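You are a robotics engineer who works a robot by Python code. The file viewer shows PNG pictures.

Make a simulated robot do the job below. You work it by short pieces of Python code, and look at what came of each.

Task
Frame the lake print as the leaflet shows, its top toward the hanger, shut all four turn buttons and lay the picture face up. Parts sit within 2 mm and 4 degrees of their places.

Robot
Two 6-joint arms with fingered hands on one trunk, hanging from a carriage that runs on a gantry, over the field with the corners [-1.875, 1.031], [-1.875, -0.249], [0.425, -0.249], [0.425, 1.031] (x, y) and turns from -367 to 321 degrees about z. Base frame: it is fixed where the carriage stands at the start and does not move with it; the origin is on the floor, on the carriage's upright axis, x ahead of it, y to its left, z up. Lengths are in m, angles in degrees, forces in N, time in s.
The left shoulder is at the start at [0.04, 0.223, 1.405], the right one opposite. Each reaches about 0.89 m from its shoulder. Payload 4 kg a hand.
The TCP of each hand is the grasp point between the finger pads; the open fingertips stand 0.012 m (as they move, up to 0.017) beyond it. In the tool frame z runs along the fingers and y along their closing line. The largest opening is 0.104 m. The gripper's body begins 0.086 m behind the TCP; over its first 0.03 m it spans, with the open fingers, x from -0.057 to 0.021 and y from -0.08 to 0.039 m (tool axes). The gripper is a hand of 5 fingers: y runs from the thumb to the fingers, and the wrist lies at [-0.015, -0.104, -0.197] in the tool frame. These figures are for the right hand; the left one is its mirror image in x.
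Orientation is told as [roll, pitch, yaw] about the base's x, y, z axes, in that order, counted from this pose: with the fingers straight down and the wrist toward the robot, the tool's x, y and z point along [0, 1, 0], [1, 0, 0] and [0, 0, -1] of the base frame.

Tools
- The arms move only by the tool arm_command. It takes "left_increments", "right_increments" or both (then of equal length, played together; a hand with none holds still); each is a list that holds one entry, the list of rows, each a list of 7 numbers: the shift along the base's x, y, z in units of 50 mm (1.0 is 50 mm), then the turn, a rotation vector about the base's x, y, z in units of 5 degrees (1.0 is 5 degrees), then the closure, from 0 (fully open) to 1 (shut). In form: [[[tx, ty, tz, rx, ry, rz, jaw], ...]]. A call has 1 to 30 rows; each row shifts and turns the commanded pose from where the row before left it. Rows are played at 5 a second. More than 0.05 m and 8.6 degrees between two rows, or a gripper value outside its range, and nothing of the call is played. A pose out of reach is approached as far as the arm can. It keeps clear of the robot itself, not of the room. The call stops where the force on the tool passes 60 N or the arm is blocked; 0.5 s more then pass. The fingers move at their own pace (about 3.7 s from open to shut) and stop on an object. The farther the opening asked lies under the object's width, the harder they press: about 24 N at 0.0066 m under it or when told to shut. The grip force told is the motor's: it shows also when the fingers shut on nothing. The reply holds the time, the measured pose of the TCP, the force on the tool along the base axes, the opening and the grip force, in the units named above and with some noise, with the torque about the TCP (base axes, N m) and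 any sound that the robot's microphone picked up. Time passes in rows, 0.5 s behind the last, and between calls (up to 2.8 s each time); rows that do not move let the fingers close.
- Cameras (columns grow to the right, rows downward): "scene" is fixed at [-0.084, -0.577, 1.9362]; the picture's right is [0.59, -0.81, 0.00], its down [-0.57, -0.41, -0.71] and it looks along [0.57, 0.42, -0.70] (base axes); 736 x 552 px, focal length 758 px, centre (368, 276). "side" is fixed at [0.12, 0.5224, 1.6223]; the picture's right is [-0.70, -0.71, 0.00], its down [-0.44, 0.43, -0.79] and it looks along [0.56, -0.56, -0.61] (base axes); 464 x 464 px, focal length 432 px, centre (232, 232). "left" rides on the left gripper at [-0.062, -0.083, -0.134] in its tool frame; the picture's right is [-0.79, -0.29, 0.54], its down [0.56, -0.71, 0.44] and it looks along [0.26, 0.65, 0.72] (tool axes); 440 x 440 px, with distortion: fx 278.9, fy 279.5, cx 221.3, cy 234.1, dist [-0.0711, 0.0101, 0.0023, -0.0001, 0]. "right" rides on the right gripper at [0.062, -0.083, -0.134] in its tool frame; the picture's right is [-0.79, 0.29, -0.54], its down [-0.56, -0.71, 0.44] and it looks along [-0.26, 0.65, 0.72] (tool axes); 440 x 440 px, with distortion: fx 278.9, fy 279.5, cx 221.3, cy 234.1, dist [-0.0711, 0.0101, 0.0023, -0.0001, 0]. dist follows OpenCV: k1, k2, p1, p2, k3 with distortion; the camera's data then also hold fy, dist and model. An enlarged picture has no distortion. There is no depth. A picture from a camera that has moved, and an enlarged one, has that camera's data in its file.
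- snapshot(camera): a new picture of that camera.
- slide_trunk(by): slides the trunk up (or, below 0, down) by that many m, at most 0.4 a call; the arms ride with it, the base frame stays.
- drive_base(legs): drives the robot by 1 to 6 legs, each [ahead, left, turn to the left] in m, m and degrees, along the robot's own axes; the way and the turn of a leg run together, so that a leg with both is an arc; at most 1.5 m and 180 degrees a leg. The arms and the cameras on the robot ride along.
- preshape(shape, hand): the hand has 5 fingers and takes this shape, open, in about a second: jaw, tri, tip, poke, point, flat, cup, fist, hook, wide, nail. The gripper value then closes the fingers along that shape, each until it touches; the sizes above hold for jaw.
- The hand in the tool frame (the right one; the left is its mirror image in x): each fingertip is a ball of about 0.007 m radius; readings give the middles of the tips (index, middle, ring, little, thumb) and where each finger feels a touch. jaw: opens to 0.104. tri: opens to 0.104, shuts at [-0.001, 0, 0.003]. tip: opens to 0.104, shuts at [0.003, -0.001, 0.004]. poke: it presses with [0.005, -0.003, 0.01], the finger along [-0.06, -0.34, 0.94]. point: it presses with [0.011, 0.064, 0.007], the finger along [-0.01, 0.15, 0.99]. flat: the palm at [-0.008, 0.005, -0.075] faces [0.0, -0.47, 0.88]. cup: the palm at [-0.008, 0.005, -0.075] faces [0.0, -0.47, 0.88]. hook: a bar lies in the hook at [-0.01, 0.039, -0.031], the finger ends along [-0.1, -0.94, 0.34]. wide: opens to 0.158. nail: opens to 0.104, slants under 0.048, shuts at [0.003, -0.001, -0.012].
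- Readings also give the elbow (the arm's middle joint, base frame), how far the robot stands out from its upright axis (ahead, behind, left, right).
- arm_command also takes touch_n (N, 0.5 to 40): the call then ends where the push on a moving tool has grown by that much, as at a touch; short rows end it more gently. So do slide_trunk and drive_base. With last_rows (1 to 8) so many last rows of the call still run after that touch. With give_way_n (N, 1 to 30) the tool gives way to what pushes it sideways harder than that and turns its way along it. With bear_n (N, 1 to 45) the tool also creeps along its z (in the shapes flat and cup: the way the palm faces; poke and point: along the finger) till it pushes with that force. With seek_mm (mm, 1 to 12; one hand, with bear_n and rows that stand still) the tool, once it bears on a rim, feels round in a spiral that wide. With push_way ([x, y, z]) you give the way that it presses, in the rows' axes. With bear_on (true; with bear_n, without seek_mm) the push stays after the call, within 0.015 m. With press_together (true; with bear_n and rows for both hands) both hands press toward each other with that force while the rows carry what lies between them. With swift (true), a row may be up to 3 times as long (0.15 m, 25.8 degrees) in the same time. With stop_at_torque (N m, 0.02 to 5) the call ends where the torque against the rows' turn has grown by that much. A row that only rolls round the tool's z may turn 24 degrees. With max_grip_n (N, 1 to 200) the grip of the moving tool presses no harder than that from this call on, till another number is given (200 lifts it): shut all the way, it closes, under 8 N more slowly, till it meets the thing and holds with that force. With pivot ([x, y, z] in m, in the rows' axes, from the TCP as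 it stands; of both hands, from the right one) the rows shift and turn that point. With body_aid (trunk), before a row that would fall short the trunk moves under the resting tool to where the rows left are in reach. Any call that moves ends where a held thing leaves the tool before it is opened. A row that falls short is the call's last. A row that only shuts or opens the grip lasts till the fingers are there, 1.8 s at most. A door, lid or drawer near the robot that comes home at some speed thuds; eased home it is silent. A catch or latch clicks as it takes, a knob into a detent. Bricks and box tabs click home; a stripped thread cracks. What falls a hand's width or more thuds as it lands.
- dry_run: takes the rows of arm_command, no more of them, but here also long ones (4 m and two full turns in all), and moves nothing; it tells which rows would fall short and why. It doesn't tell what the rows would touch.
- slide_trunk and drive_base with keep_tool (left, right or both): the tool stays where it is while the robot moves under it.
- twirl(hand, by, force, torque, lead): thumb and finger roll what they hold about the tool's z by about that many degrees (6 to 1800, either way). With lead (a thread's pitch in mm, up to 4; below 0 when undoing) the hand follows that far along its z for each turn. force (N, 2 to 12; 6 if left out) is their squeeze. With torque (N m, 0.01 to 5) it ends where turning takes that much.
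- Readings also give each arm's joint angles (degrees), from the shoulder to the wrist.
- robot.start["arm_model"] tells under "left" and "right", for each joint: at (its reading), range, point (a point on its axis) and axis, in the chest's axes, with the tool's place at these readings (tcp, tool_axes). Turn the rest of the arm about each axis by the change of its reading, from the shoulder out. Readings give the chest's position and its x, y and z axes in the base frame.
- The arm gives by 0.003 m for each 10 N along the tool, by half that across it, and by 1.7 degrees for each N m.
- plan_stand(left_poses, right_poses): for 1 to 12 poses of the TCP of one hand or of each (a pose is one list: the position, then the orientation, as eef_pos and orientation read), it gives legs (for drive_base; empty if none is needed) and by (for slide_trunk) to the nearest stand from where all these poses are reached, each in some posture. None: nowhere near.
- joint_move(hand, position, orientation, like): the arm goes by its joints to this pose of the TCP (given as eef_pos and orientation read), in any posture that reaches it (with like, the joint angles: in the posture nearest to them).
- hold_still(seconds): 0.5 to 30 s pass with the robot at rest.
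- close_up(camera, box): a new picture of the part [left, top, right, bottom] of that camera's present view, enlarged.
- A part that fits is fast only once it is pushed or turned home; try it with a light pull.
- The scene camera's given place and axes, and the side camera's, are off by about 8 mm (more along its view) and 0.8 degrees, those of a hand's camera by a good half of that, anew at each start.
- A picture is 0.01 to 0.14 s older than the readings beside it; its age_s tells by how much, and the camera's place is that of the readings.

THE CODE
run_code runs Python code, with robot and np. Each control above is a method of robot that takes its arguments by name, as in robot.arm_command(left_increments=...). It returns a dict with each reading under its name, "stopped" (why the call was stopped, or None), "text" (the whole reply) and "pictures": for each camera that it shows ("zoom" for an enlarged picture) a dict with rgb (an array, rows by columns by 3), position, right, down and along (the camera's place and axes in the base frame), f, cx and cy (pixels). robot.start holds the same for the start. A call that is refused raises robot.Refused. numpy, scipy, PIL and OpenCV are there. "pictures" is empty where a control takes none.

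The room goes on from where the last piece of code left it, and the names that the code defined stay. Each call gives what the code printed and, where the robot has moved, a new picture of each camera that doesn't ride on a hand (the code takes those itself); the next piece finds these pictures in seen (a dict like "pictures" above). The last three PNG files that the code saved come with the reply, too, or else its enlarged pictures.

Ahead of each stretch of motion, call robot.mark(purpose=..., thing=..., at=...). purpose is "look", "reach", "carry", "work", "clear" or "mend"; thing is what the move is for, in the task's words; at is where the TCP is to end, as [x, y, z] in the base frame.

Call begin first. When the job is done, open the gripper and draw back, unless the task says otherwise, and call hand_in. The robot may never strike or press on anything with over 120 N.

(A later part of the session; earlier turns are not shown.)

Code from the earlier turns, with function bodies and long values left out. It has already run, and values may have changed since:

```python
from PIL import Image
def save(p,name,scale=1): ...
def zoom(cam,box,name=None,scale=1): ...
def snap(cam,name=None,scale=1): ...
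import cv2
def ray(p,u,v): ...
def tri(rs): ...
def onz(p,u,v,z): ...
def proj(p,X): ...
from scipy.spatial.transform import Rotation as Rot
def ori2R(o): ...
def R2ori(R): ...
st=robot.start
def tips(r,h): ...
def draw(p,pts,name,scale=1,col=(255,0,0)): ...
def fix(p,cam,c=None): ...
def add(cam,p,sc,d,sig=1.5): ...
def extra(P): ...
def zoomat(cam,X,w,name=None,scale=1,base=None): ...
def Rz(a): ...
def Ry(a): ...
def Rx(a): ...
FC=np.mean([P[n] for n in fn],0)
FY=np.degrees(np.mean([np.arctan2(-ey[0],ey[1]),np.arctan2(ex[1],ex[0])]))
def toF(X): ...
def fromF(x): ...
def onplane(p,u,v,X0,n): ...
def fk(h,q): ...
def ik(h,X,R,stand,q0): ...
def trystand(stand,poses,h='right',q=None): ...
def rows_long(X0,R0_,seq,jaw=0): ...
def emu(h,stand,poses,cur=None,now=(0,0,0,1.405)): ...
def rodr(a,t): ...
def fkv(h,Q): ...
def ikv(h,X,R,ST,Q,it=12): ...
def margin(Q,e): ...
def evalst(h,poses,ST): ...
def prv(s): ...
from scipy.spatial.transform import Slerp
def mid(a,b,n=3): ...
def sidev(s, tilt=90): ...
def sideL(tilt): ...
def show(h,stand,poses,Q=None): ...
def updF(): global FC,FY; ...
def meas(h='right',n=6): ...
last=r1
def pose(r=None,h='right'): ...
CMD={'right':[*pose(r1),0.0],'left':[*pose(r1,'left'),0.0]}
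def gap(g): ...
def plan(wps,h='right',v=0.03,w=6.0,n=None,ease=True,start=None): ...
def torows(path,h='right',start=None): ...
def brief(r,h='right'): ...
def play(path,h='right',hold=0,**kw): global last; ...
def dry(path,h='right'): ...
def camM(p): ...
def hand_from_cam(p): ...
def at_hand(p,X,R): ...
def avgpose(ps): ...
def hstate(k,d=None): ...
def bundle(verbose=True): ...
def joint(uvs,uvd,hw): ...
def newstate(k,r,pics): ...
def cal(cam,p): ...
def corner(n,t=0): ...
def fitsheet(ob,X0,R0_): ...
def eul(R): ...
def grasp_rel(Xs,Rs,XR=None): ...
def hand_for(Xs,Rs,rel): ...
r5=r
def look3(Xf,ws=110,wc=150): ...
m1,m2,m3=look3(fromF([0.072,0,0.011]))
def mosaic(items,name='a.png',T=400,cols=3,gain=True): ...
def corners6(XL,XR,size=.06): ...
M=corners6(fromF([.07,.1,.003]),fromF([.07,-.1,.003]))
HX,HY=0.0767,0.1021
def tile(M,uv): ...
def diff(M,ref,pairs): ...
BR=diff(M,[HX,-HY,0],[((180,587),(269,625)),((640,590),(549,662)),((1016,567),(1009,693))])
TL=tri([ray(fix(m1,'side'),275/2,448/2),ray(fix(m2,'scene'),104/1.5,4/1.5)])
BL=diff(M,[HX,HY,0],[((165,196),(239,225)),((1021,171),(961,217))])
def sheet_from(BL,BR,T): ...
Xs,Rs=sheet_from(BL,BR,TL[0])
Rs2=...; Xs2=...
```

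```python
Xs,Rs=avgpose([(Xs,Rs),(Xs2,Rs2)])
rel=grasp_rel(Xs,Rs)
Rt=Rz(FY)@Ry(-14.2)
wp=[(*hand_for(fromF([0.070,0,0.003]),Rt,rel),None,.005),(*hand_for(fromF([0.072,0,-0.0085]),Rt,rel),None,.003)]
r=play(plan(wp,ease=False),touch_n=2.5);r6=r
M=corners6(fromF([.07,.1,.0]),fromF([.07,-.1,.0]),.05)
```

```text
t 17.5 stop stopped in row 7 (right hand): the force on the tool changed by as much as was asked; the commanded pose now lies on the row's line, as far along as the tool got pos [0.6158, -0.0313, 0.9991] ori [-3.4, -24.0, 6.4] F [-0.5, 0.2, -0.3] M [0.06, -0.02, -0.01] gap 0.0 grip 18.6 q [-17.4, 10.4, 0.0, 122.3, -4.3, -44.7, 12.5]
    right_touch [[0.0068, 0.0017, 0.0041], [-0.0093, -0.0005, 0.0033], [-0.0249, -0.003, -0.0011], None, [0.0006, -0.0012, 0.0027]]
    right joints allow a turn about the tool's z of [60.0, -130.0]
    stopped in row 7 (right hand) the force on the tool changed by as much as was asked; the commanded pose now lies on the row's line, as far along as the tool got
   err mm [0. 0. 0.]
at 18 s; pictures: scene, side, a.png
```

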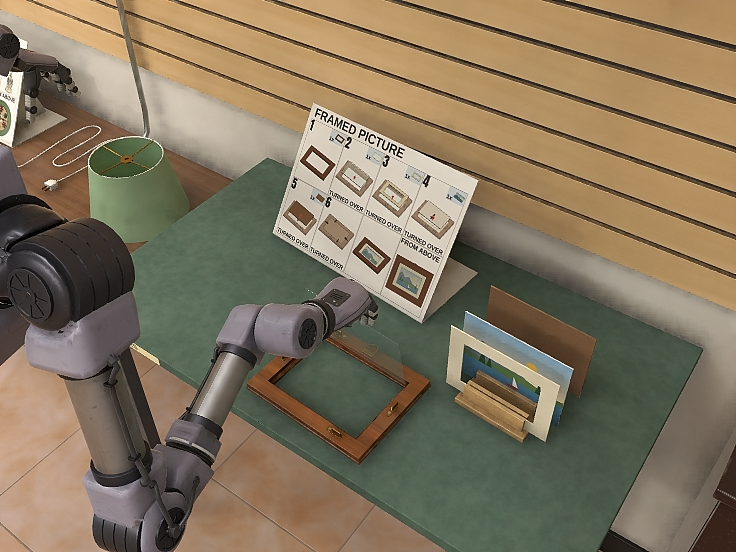

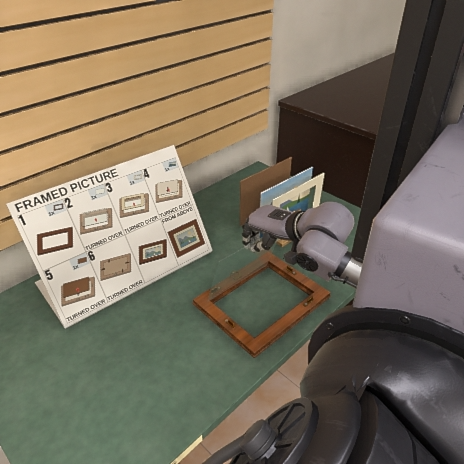

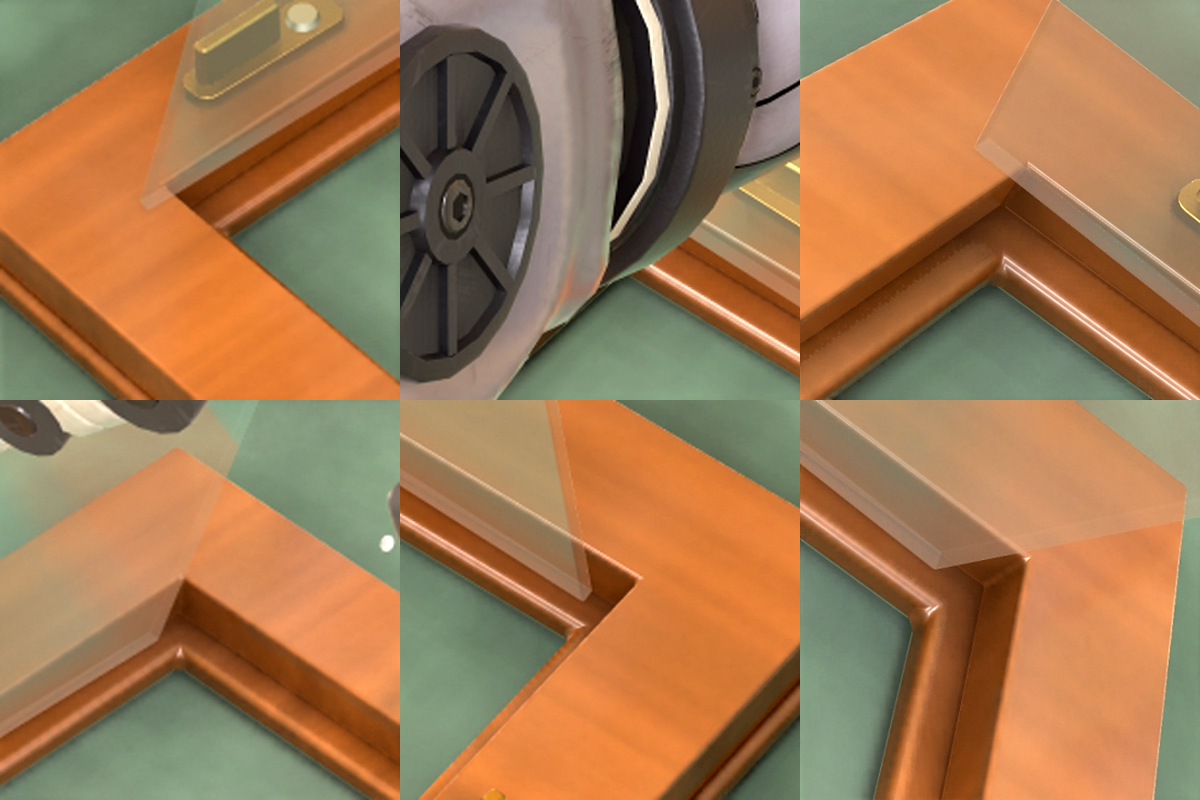

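```python
BL=diff(M,[HX,HY,0],[((163,187),(146,211)),((1029,163),(974,148))])
BR=diff(M,[HX,-HY,0],[((183,578),(158,641)),((640,578),(582,602)),((1029,556),(937,570))])
print(np.linalg.norm(BL-BR))
print(wp[-1][0],R2ori(wp[-1][1]),hand_from_cam(M[2])[0],R2ori(hand_from_cam(M[2])[1]))
Xs,Rs=sheet_from(BL,BR,pose(r6)[0]);print(toF(Xs),eul(Rz(FY).T@Rs),Rs.T@(pose(r6)[0]-Xs))
M2=mosaic([(c,Xs+Rs@corner(n),.05) for n in('TL','TR') for c in('side','scene','right')],'b.png')
```

```text
F [ 73.7 108.2   0.3] res [0.4 0.4] shift [[-0.0, -0.5, 0.3], [-0.0, 0.1, 0.0]]
  F [ 73.9 -93.6  -9.3] res [0.5 0.3 0.2] shift [[0.1, 0.1, 0.0], [-0.5, 0.3, -0.2], [-0.3, 0.7, -0.7]]
0.20193905315944605
[ 0.6163 -0.0316  0.9945] [ -3.5549 -23.9786   6.7351] [ 0.6162 -0.0321  0.9979] [ -3.5509 -24.027    6.5933]
[ 0.0738  0.0073 -0.0045] [  2.82 -14.21  -0.63] [-0.      0.0002  0.1414]
at 18 s; pictures: b.png
```

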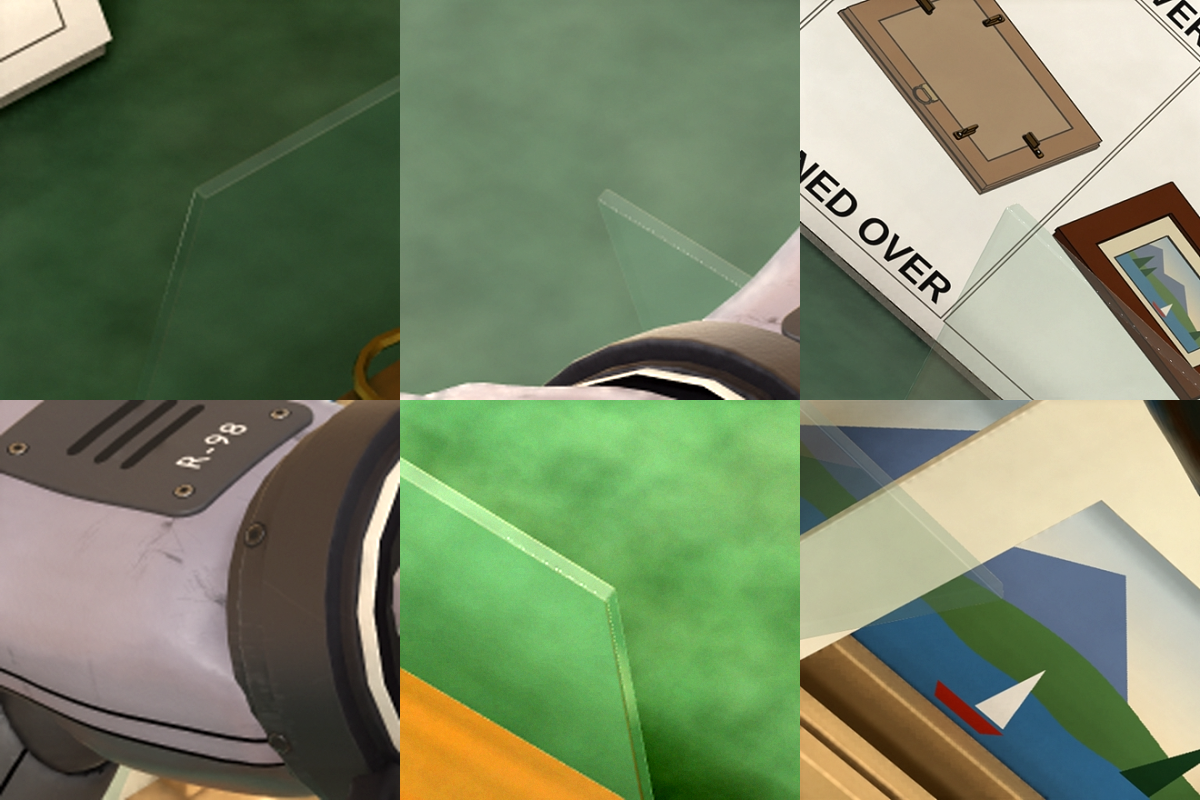

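```python
CMD['right'][0],CMD['right'][1]=avgpose([pose(r6),hand_from_cam(M[2])])
rel=grasp_rel(Xs,Rs)
def atBR(p,R): return hand_for(fromF(p)-R@corner('BR'),R,rel)
robot.mark(purpose='mend',thing='glass pane',at=[0.616,-0.032,0.994])
wp=[(*atBR([0.0728,-0.1016,-0.0082],Rz(FY)@Ry(-14.5)@Rx(2.7)),None,.003),(*atBR([0.0725,-0.1017,-0.008],Rz(FY)@Ry(-15)),None,.003)]
r=play(plan(wp,ease=False),touch_n=2.5);r7=r
M=corners6(fromF([.07,.1,.0]),fromF([.07,-.1,.0]),.05)
```

```text
t 19.2 stop None pos [0.613, -0.0336, 0.9942] ori [-6.9, -24.5, 7.9] F [0.2, 0.1, -1.1] M [0.05, 0.1, -0.01] gap 0.0 grip 18.3 q [-18.2, 8.8, 0.0, 121.6, -7.3, -42.9, 10.6]
    right_touch [[0.0061, 0.0032, 0.0034], [-0.009, -0.0006, 0.0031], [-0.0251, -0.002, -0.0012], None, [0.0002, -0.0013, 0.0032]]
    right joints allow a turn about the tool's z of [60.0, -130.0]
   err mm [ 0.2 -0.7 -0.5]
at 19 s; pictures: scene, side, a.png
```

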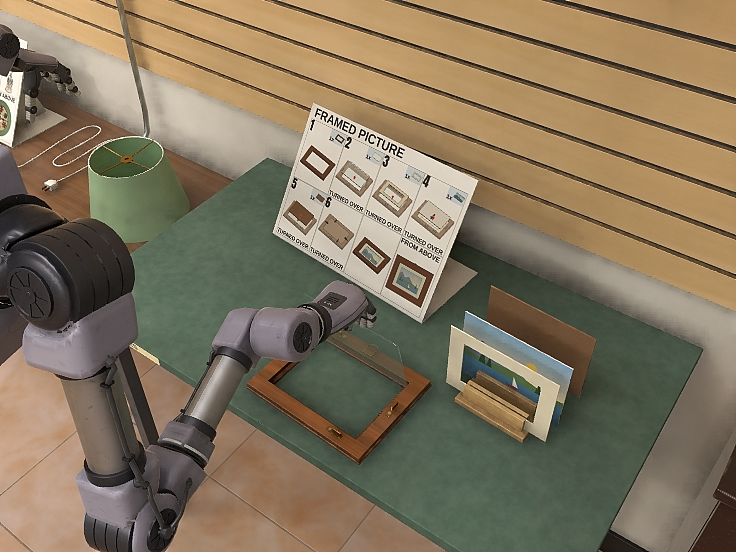

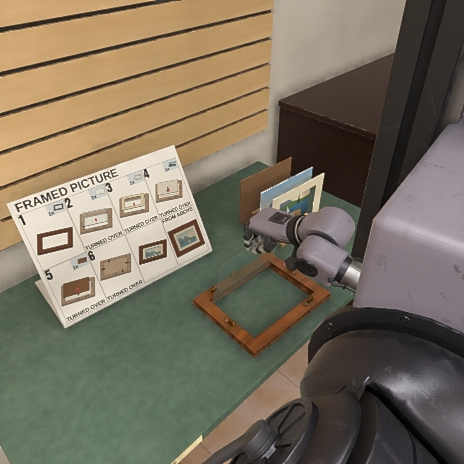

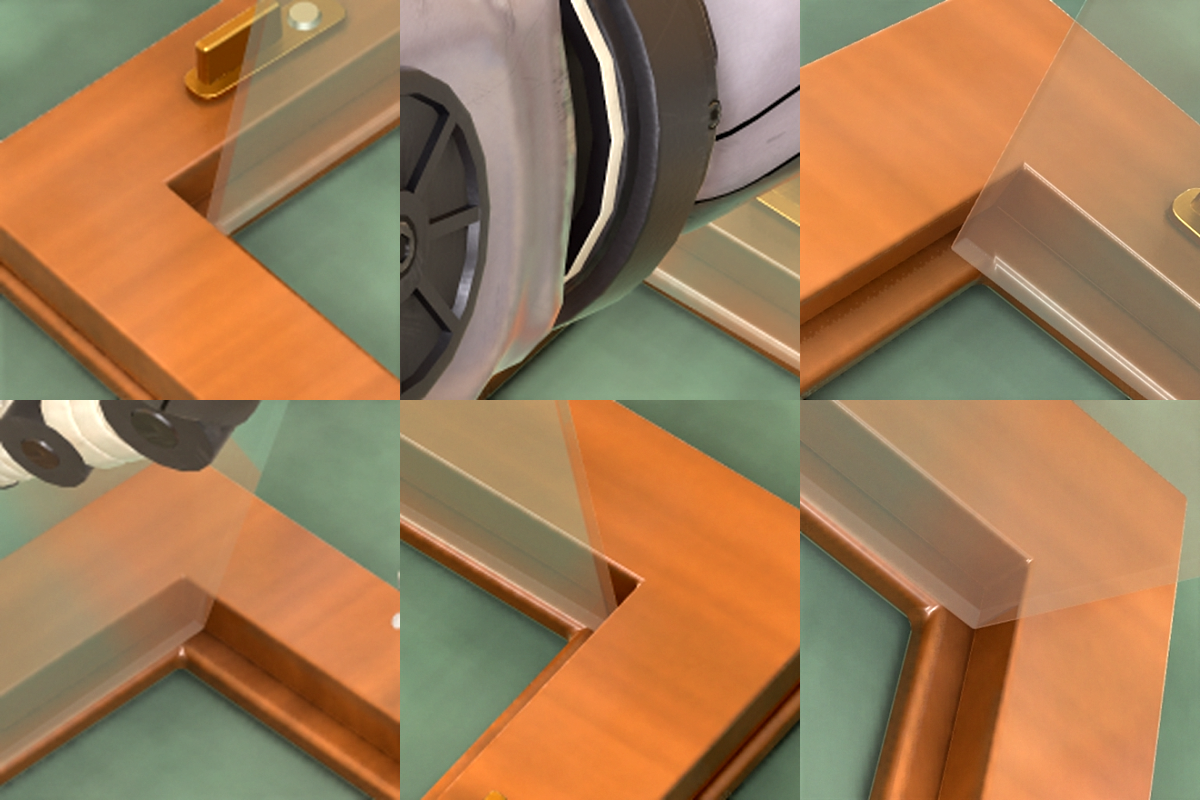

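```python
def frame_from(pts):
    # pts: list of (frame xy, world point)
    global FC,FY
    A=np.array([p[0][:2] for p in pts]);B=np.array([p[1][:2] for p in pts]);a=A-A.mean(0);b=B-B.mean(0)
    th=np.arctan2((a[:,0]*b[:,1]-a[:,1]*b[:,0]).sum(),(a*b).sum());FY=np.degrees(th)
    FC=np.array([*(B.mean(0)-Rz(FY)[:2,:2]@A.mean(0)),FC[2]]);print('frame',FC,FY,[(toF(p[1])[:2]*1000-np.array(p[0][:2])*1000).round(1).tolist() for p in pts])
def onrim(M,uv,dz=0): return onz(tile(M,uv),*uv,FC[2]+dz)
frame_from([([HX,HY],onrim(M,(165,184))),([HX,-HY],onrim(M,(187,576))),([HX,-HY],onrim(M,(644,581)))])
BR=diff(M,[HX,-HY,0],[((187,576),(203,630)),((1032,559),(975,628))])
for dz in(-.008,-.0103): print(toF(onrim(M,(951,249),dz)-onrim(M,(1024,164))+fromF([HX,HY,0])))
BL=onrim(M,(951,249),-.009)-onrim(M,(1024,164))+fromF([HX,HY,0])
Xs,Rs=sheet_from(BL,BR,pose(r7)[0]);print(toF(Xs),eul(Rz(FY).T@Rs),Rs.T@(CMD['right'][0]-Xs))
```

```text
frame [ 0.5768 -0.0313  0.8668] -2.4826874500098173 [[0.0, 0.7], [-0.4, -0.3], [0.4, -0.3]]
  F [  74.7 -105.4  -14.6] res [0. 0.] shift [[0.4, 0.3, 0.0], [-0.4, 0.5, -0.7]]
[ 0.0654  0.0994 -0.008 ]
[ 0.0672  0.0999 -0.0103]
[ 0.0704 -0.0029 -0.0118] [  1.62 -13.75   1.99] [-0.0001  0.008   0.1438]
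at 19 s; pictures: none, as the robot has not moved
```

```python
def onref(M,uv,ref_uv,ref,dz): return onrim(M,uv,dz)-onrim(M,ref_uv)+fromF(ref)
for dz in(-.008,-.0103): print(toF(onref(M,(203,630),(187,576),[HX,-HY,0],dz)),toF(onref(M,(975,628),(1032,559),[HX,-HY,0],dz)))
BR=(onref(M,(203,630),(187,576),[HX,-HY,0],-.009)+onref(M,(975,628),(1032,559),[HX,-HY,0],-.009))/2
Xs,Rs=sheet_from(BL,BR,CMD['right'][0]);print(toF(Xs),eul(Rz(FY).T@Rs),Rs.T@(CMD['right'][0]-Xs))
rel=grasp_rel(Xs,Rs)
wp=[(*hand_for(fromF([0.0715,-0.0003,-0.0098]),Rz(FY)@Ry(-a),rel),None,.005) for a in(18,22,25)]
print([(w[0],R2ori(w[1])) for w in wp],toF(wp[-1][0]))
```

```text
[ 0.0699 -0.1    -0.008 ] [ 0.0692 -0.1007 -0.008 ]
[ 0.0716 -0.1019 -0.0103] [ 0.0711 -0.1023 -0.0103]
[ 0.0682 -0.0007 -0.009 ] [  0.   -13.23   1.19] [-0.      0.0013  0.1407]
[(array([ 0.6049, -0.0315,  0.9908]), array([ -7.4226, -29.0293,   6.8665])), (array([ 0.5957, -0.0311,  0.9874]), array([ -8.1966, -32.974 ,   7.2654])), (array([ 0.5889, -0.0308,  0.9845]), array([ -8.8236, -35.9291,   7.6203]))] [0.012  0.001  0.1177]
at 19 s; pictures: none, as the robot has not moved
```

```python
robot.mark(purpose='carry',thing='glass pane',at=[0.50,-0.028,0.885])
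Rh=Rz(-1.2)@CMD['right'][1]
def tcp_at(foot,a,rel): return fromF(foot)+Rz(FY)@Ry(-a)@rel[0]
wp=[(tcp_at([0.0740,-0.0004,-0.0095],15,rel),Rh,None,.004),(tcp_at([0.0745,-0.0004,-0.0103],19,rel),Rh,None,.005),(tcp_at([0.0745,-0.0004,-0.0105],24,rel),Rh,None,.005)]
r=play(plan(wp,ease=False),hold=1,touch_n=5);r8=r
M=corners6(fromF([.07,.1,.0]),fromF([.07,-.1,.0]),.05)
Rs=Rz(FY)@Ry(-24);Xs=fromF([0.0745,0,-.0103])
M2=mosaic([(c,Xs+Rs@corner(n),.05) for n in('TL','TR') for c in('side','scene','right')],'b.png')
```

```text
t 20.9 stop stopped in row 6 (right hand): the force on the tool changed by as much as was asked; the commanded pose now lies on the row's line, as far along as the tool got pos [0.602, -0.0306, 0.9888] ori [-6.9, -24.6, 6.9] F [-1.5, -0.8, 2.2] M [0.03, 0.02, -0.02] gap 0.0 grip 18.1 q [-19.8, 6.9, 0.0, 122.0, -9.7, -41.8, 11.1]
    right_touch [[0.0076, 0.0022, 0.0036], [-0.0085, 0.0011, 0.0031], [-0.0252, -0.002, 0.0004], None, [-0.0016, -0.001, 0.004]]
    right joints allow a turn about the tool's z of [50.0, -130.0]
    stopped in row 6 (right hand) the force on the tool changed by as much as was asked; the commanded pose now lies on the row's line, as far along as the tool got
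   err mm [0. 0. 0.]
at 21 s; pictures: scene, side, a.png, b.png
```

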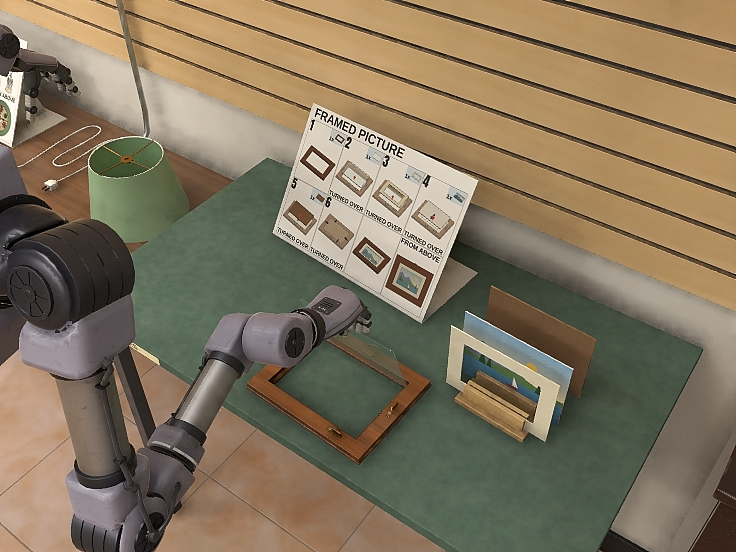

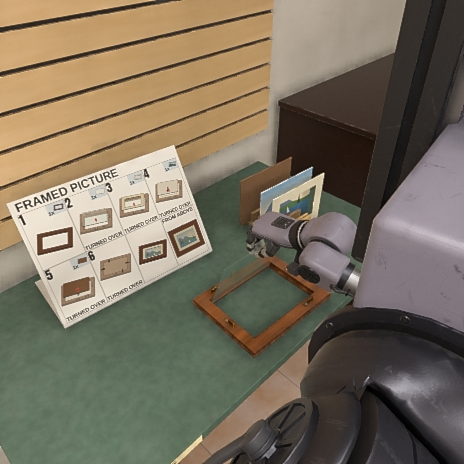

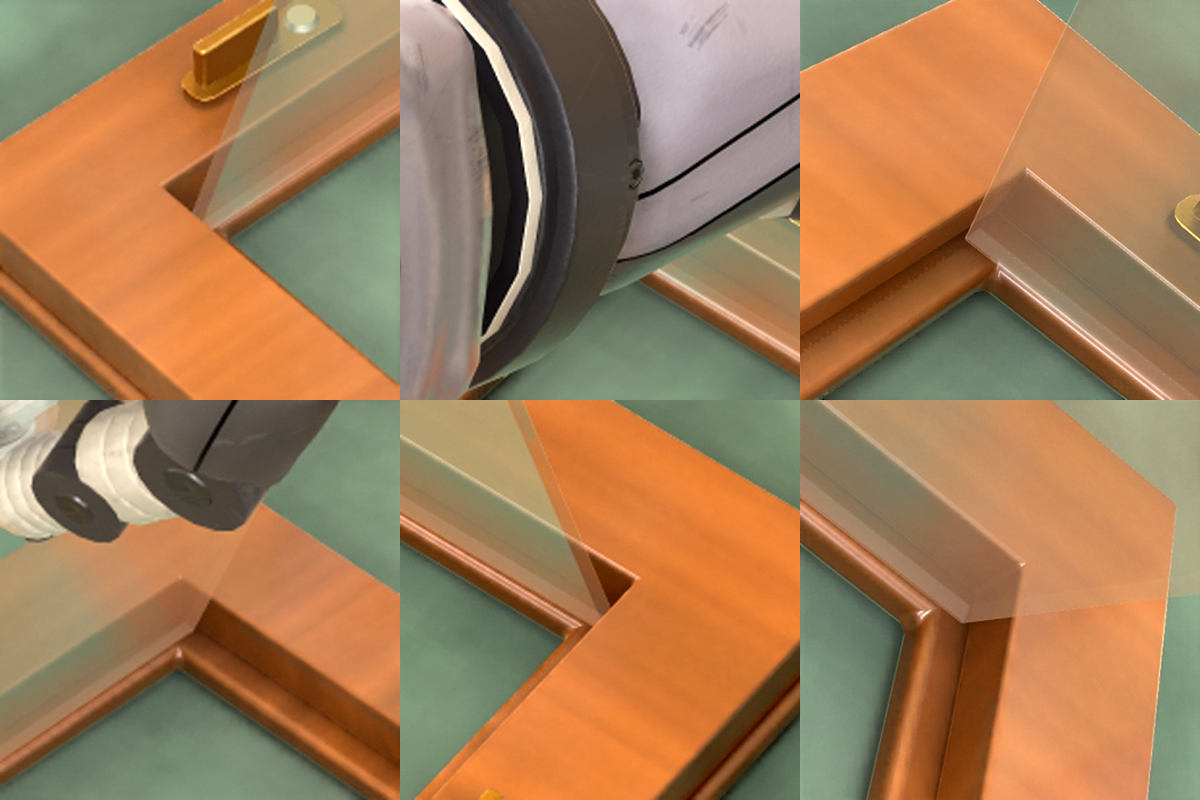

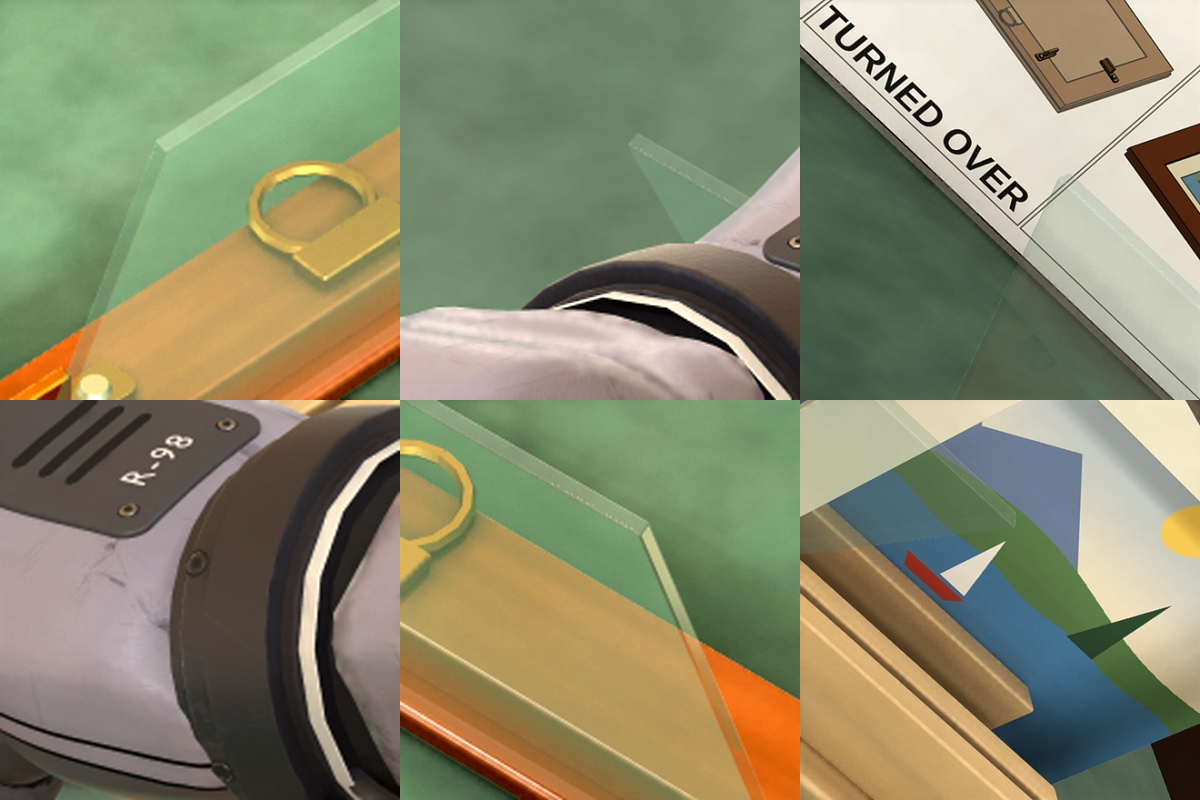

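```python
frame_from([([HX,HY],onrim(M,(162,186))),([HX,-HY],onrim(M,(181,577))),([HX,-HY],onrim(M,(639,578)))])
BL=onref(M,(966,240),(1027,170),[HX,HY,0],-.0098);BR=(onref(M,(194,631),(181,577),[HX,-HY,0],-.0098)+onref(M,(966,623),(1024,563),[HX,-HY,0],-.0098))/2
TL=tri([ray(tile(M2,u),*u) for u in[(164,153),(628,144)]]);print(toF(BL),toF(BR),toF(TL[0]),TL[1],np.linalg.norm(TL[0]-BL))
CMD['right'][0],CMD['right'][1]=avgpose([pose(r8),hand_from_cam(M[2])])
X0,Rh,_=CMD['right']
path=[(X0+[0,0.003*max(0,(i-1))/6,0.0004],Rh,gap(.04)) for i in range(8)]
r=play(path);r9=r
print(r['right_fingertips'],[toF(t) for t in tips(r,'right')])
def lookthumb(r):
    T=tips(r,'right')[4]
    return mosaic([('side',T,.09),('scene',T,.12),('right',T,.08),('side',fromF([.07,.1,0]),.05),('side',fromF([.07,-.1,0]),.05),('scene',fromF([.07,-.1,0]),.05)])
M=lookthumb(r)
```

```text
frame [ 0.5771 -0.0312  0.8668] -2.4362609198459144 [[0.0, 0.4], [-0.2, -0.1], [0.2, -0.3]]
[ 0.0698  0.1008 -0.0098] [ 0.0717 -0.1013 -0.0098] [0.0204 0.1017 0.1332] [0.0001817675959277343, 0.0001817675959278995] 0.15132010541970362
t 24.5 stop None pos [0.602, -0.0284, 0.9872] ori [-7.0, -24.6, 7.0] F [-1.4, 1.6, -0.6] M [0.02, 0.02, -0.03] gap 0.0412 grip 0.1 q [-19.7, 6.1, 0.0, 121.8, -10.0, -41.6, 10.4]
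    right_touch [None, None, None, None, [-0.0017, -0.0207, 0.0026]]
    right joints allow a turn about the tool's z of [50.0, -130.0]
   err mm [-0.3  0.3 -1.9]
[[0.0085, 0.0261, 0.0029], [-0.0104, 0.0266, 0.0047], [-0.0277, 0.027, -0.0004], [-0.049, 0.0277, -0.0128], [-0.0001, -0.0281, 0.0019]] [array([0.0485, 0.016 , 0.1277]), array([ 0.0518, -0.0027,  0.1284]), array([ 0.0519, -0.0195,  0.1351]), array([ 0.0497, -0.0397,  0.149 ]), array([ 0.0004, -0.0006,  0.107 ])]
at 25 s; pictures: scene, side, a.png
```

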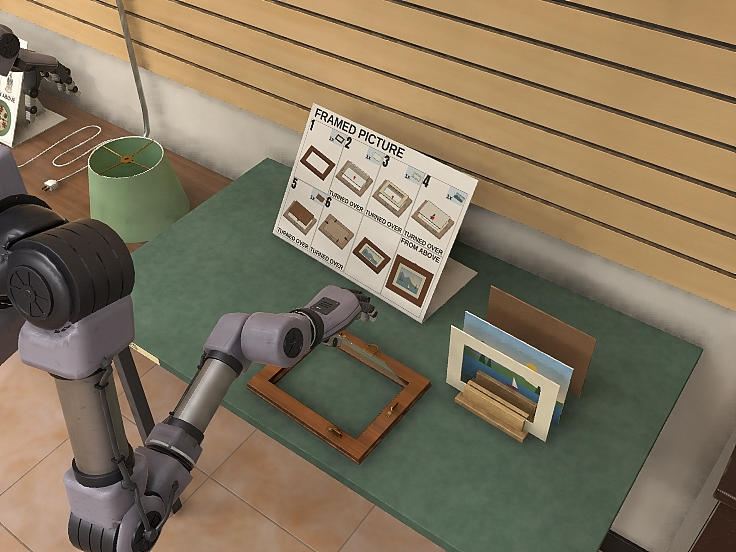

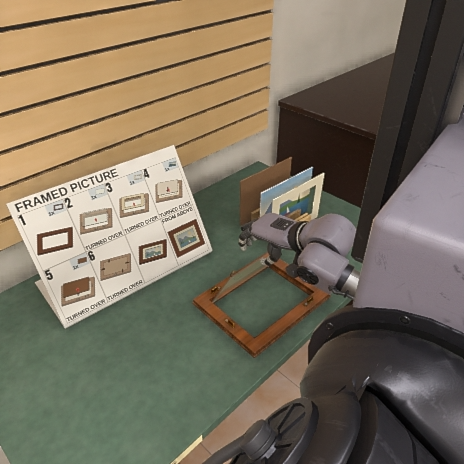

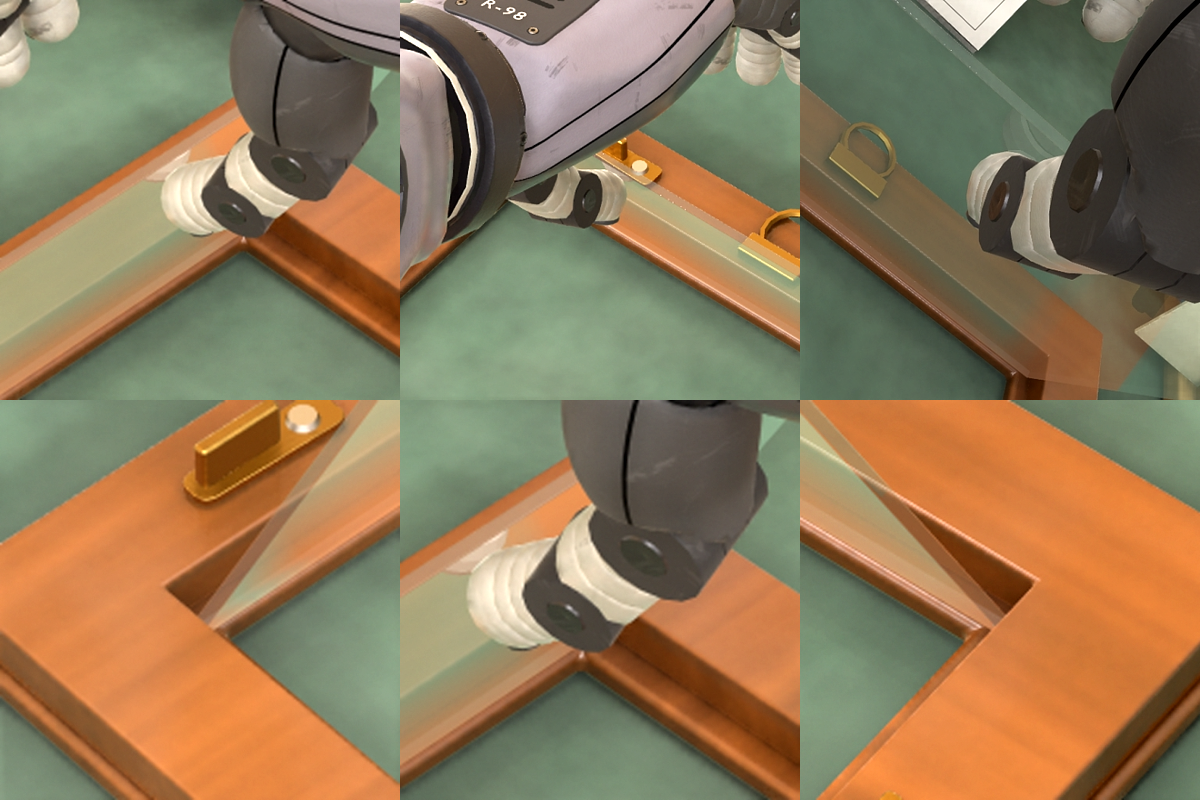

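```python
RB=0.0075
def lower_path(B,foot0,foot1,zf,L,Rend,th_end=13,slant=16,n=16,tip=None,yc=0.0):
    # B: world rotation of the local frame (x toward the foot wall), origin FC
    X0,Rh,j=CMD['right'];tip=np.array(last['right_fingertips'][4]) if tip is None else tip
    C0=B.T@(X0+Rh@tip-FC)
    v=np.array([foot0-C0[0],C0[2]-zf]);al=np.sqrt(v@v-RB**2);th0=np.arctan2(v[1],v[0])+np.arctan2(RB,al);d0=L-al
    sl=Slerp([0,1],Rot.from_matrix([Rh,Rend]))
    def psi(R):
        a=B.T@R@np.array([0,np.sin(np.radians(slant)),np.cos(np.radians(slant))]);return np.arctan2(-a[2],a[0])
    wt=np.ones(n);wt[0]=.4;wt[1]=.75;wt[-3:]=[.75,.55,.3];S_=np.cumsum(wt)/wt.sum();out=[]
    for s in S_:
        th=th0+(np.radians(th_end)-th0)*s;R=sl(min(1,s/.6)).as_matrix();ps=psi(R)
        a=max(th,ps);d=d0-RB*max(0,(th0-psi(Rh))-max(th-ps,0))
        ft=foot0+(foot1-foot0)*np.clip((38-np.degrees(th))/(38-th_end-2),0,1)
        E=np.array([ft-L*np.cos(th),zf+L*np.sin(th)])
        C=E-d*np.array([-np.cos(a),np.sin(a)])-RB*np.array([np.sin(a),np.cos(a)])
        Cw=FC+B@np.array([C[0],C0[1]+(yc-C0[1])*s,C[1]])
        out.append((Cw-R@tip,R,j))
    print('th0',np.degrees(th0),'d0',d0,'psi',np.degrees(ps),'E',E,'C',C)
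    return out
path=lower_path(Rz(FY),0.0707,0.0767,-0.0098,0.1513,Rz(FY)@ori2R([0,-23,0]),13.5)
print(dry(path));show('right',(0.119,0.218,9.2,1.4047),[(p[0],p[1]) for p in path[3::4]])
r=play(path,hold=1);r10=r
print([toF(t) for t in tips(r,'right')])
M=lookthumb(r)
z=zoomat('side',FC,150,'b.png',2)
```

```text
th0 62.60021672589078 d0 0.013688713379451017 psi 50.99999999999999 E [-0.0704  0.0255] C [-0.0688  0.0116]
every row is in reach
   [ 0.58  -0.029  0.974] [ -4. -24.   3.] [-24.   5. 122. -13. -39.  15.]  18 el [ 0.09 -0.04  1.08] wr [ 0.4  -0.04  1.11]
   [ 0.554 -0.03   0.947] [ -1. -23.  -1.] [-28.   3. 120. -17. -34.  23.]  15 el [ 0.07 -0.04  1.09] wr [ 0.38 -0.04  1.09]
   [ 0.539 -0.03   0.914] [ -0. -23.  -2.] [-30.   3. 114. -23. -27.  29.]  13 el [ 0.05 -0.04  1.09] wr [ 0.37 -0.04  1.06]
   [ 0.533 -0.029  0.891] [ -0. -23.  -2.] [-30.   3. 109. -28. -22.  35.]  14 el [ 0.05 -0.04  1.09] wr [ 0.36 -0.04  1.03]
t 28.0 stop None pos [0.5348, -0.0298, 0.8895] ori [-0.2, -22.7, -2.2] F [-0.1, 0.8, 0.2] M [-0.05, -0.03, 0.0] gap 0.0412 grip 0.0 q [-29.9, 2.9, 0.0, 108.3, -27.6, -22.1, 34.6]
    right_touch [None, None, None, None, [-0.0004, -0.027, -0.0096]]
    right joints allow a turn about the tool's z of [50.0, -160.0]
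   err mm [ 1.3 -0.6 -1.5]
[array([-0.0171,  0.0082,  0.0301]), array([-0.0159, -0.0107,  0.0287]), array([-0.0175, -0.028 ,  0.0336]), array([-0.0216, -0.0493,  0.0454]), array([-0.0675, -0.0006,  0.0086])]
at 28 s; pictures: scene, side, a.png, b.png
```

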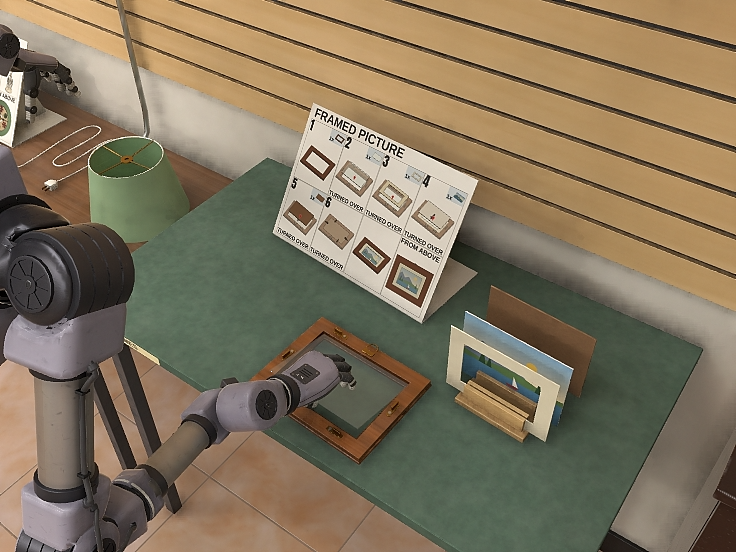

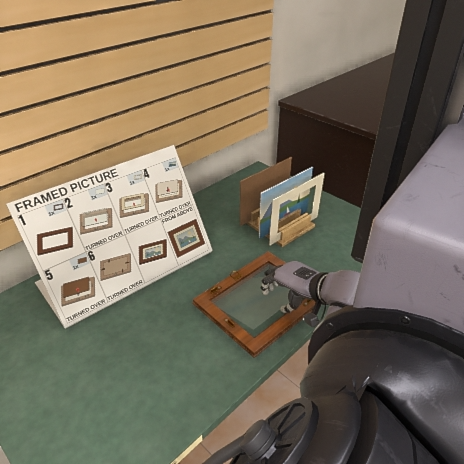

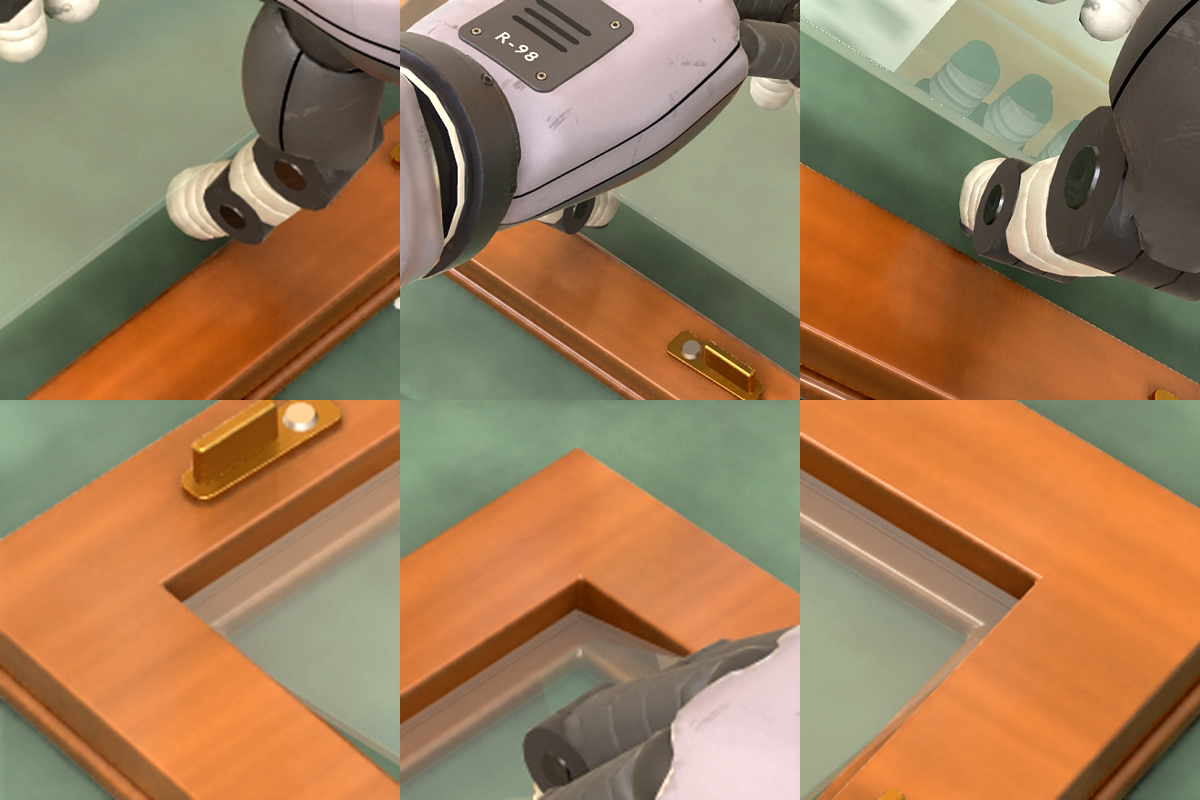

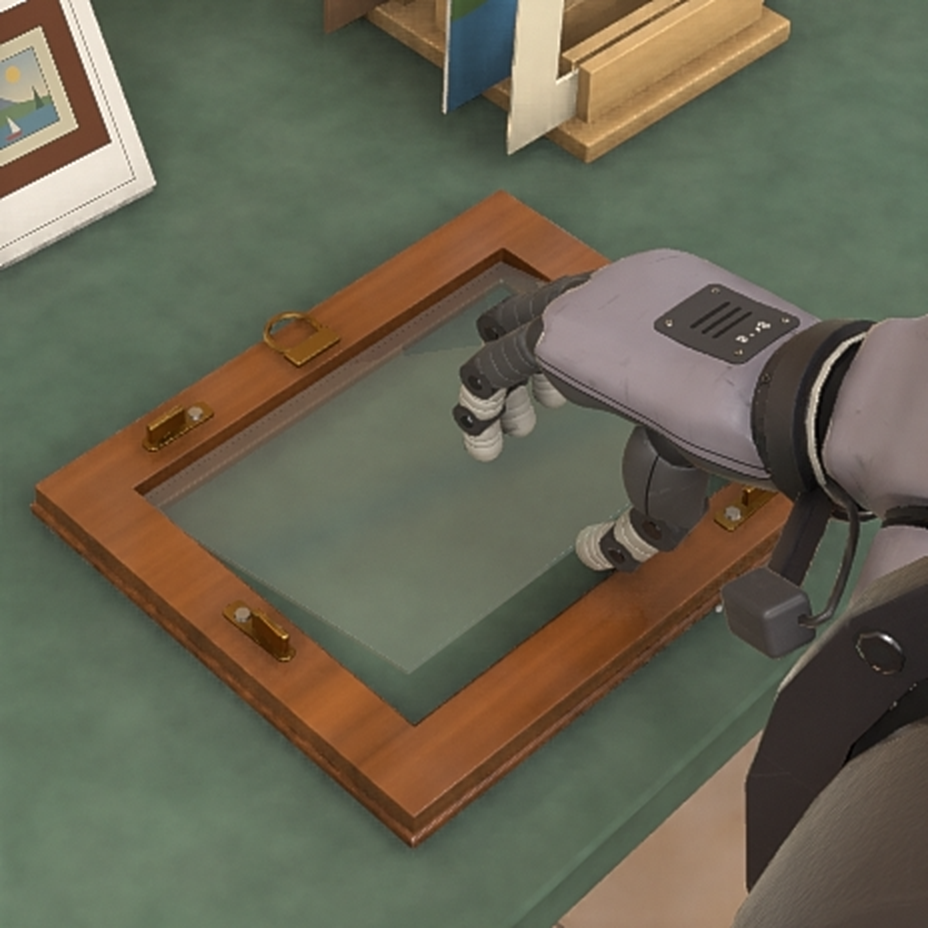

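```python
Xc,Rc=hand_from_cam(M[2]);print((Xc-CMD['right'][0])*1000)
CMD['right'][0],CMD['right'][1]=avgpose([pose(r10),(Xc,Rc),CMD['right'][:2]])
X0,Rh,j=CMD['right'];print(toF(X0+Rh@[0,-.0285,.0024]))
B=Rz(FY)
robot.mark(purpose='clear',thing='glass pane',at=(X0+B@[-.019,0,.002]).tolist())
r=play(plan([(X0+B@[-.006,0,.0008],None),(X0+B@[-.019,0,.0012],None)],v=.0022,ease=False),hold=1)
print(r['text'].split('\n')[-3:])
z=zoomat('side',FC,150,'b.png',2)
def four(name='a.png',size=.05): return mosaic([(c,fromF([sx*HX,sy*HY,0]),size) for c in('side','scene') for sx,sy in[(1,1),(1,-1),(-1,-1),(-1,1)]],name,330,4)
M=four()
```

```text
[ 0.1127 -0.4216 -1.7625]
[-0.0685 -0.0003  0.0099]
t 30.1 stop None pos [0.5157, -0.0285, 0.8899] ori [-0.2, -22.7, -2.2] F [0.4, 0.0, -0.1] M [-0.02, 0.01, 0.02] gap 0.0403 grip 0.0 q [-33.0, 2.2, 0.0, 109.9, -30.0, -20.7, 36.4]
    right joints allow a turn about the tool's z of [40.0, 0.0]
   err mm [ 0.7  0.2 -1.2]
['stands out: [0.668, 0.184, 0.487, 0.37]', 'chest position: [0.1189, 0.2183, 1.4047]', 'chest axes: [[0.9871, 0.1603, -0.0001], [-0.1603, 0.9871, 0.0], [0.0001, 0.0, 1.0]]']
at 30 s; pictures: scene, side, b.png, a.png
```

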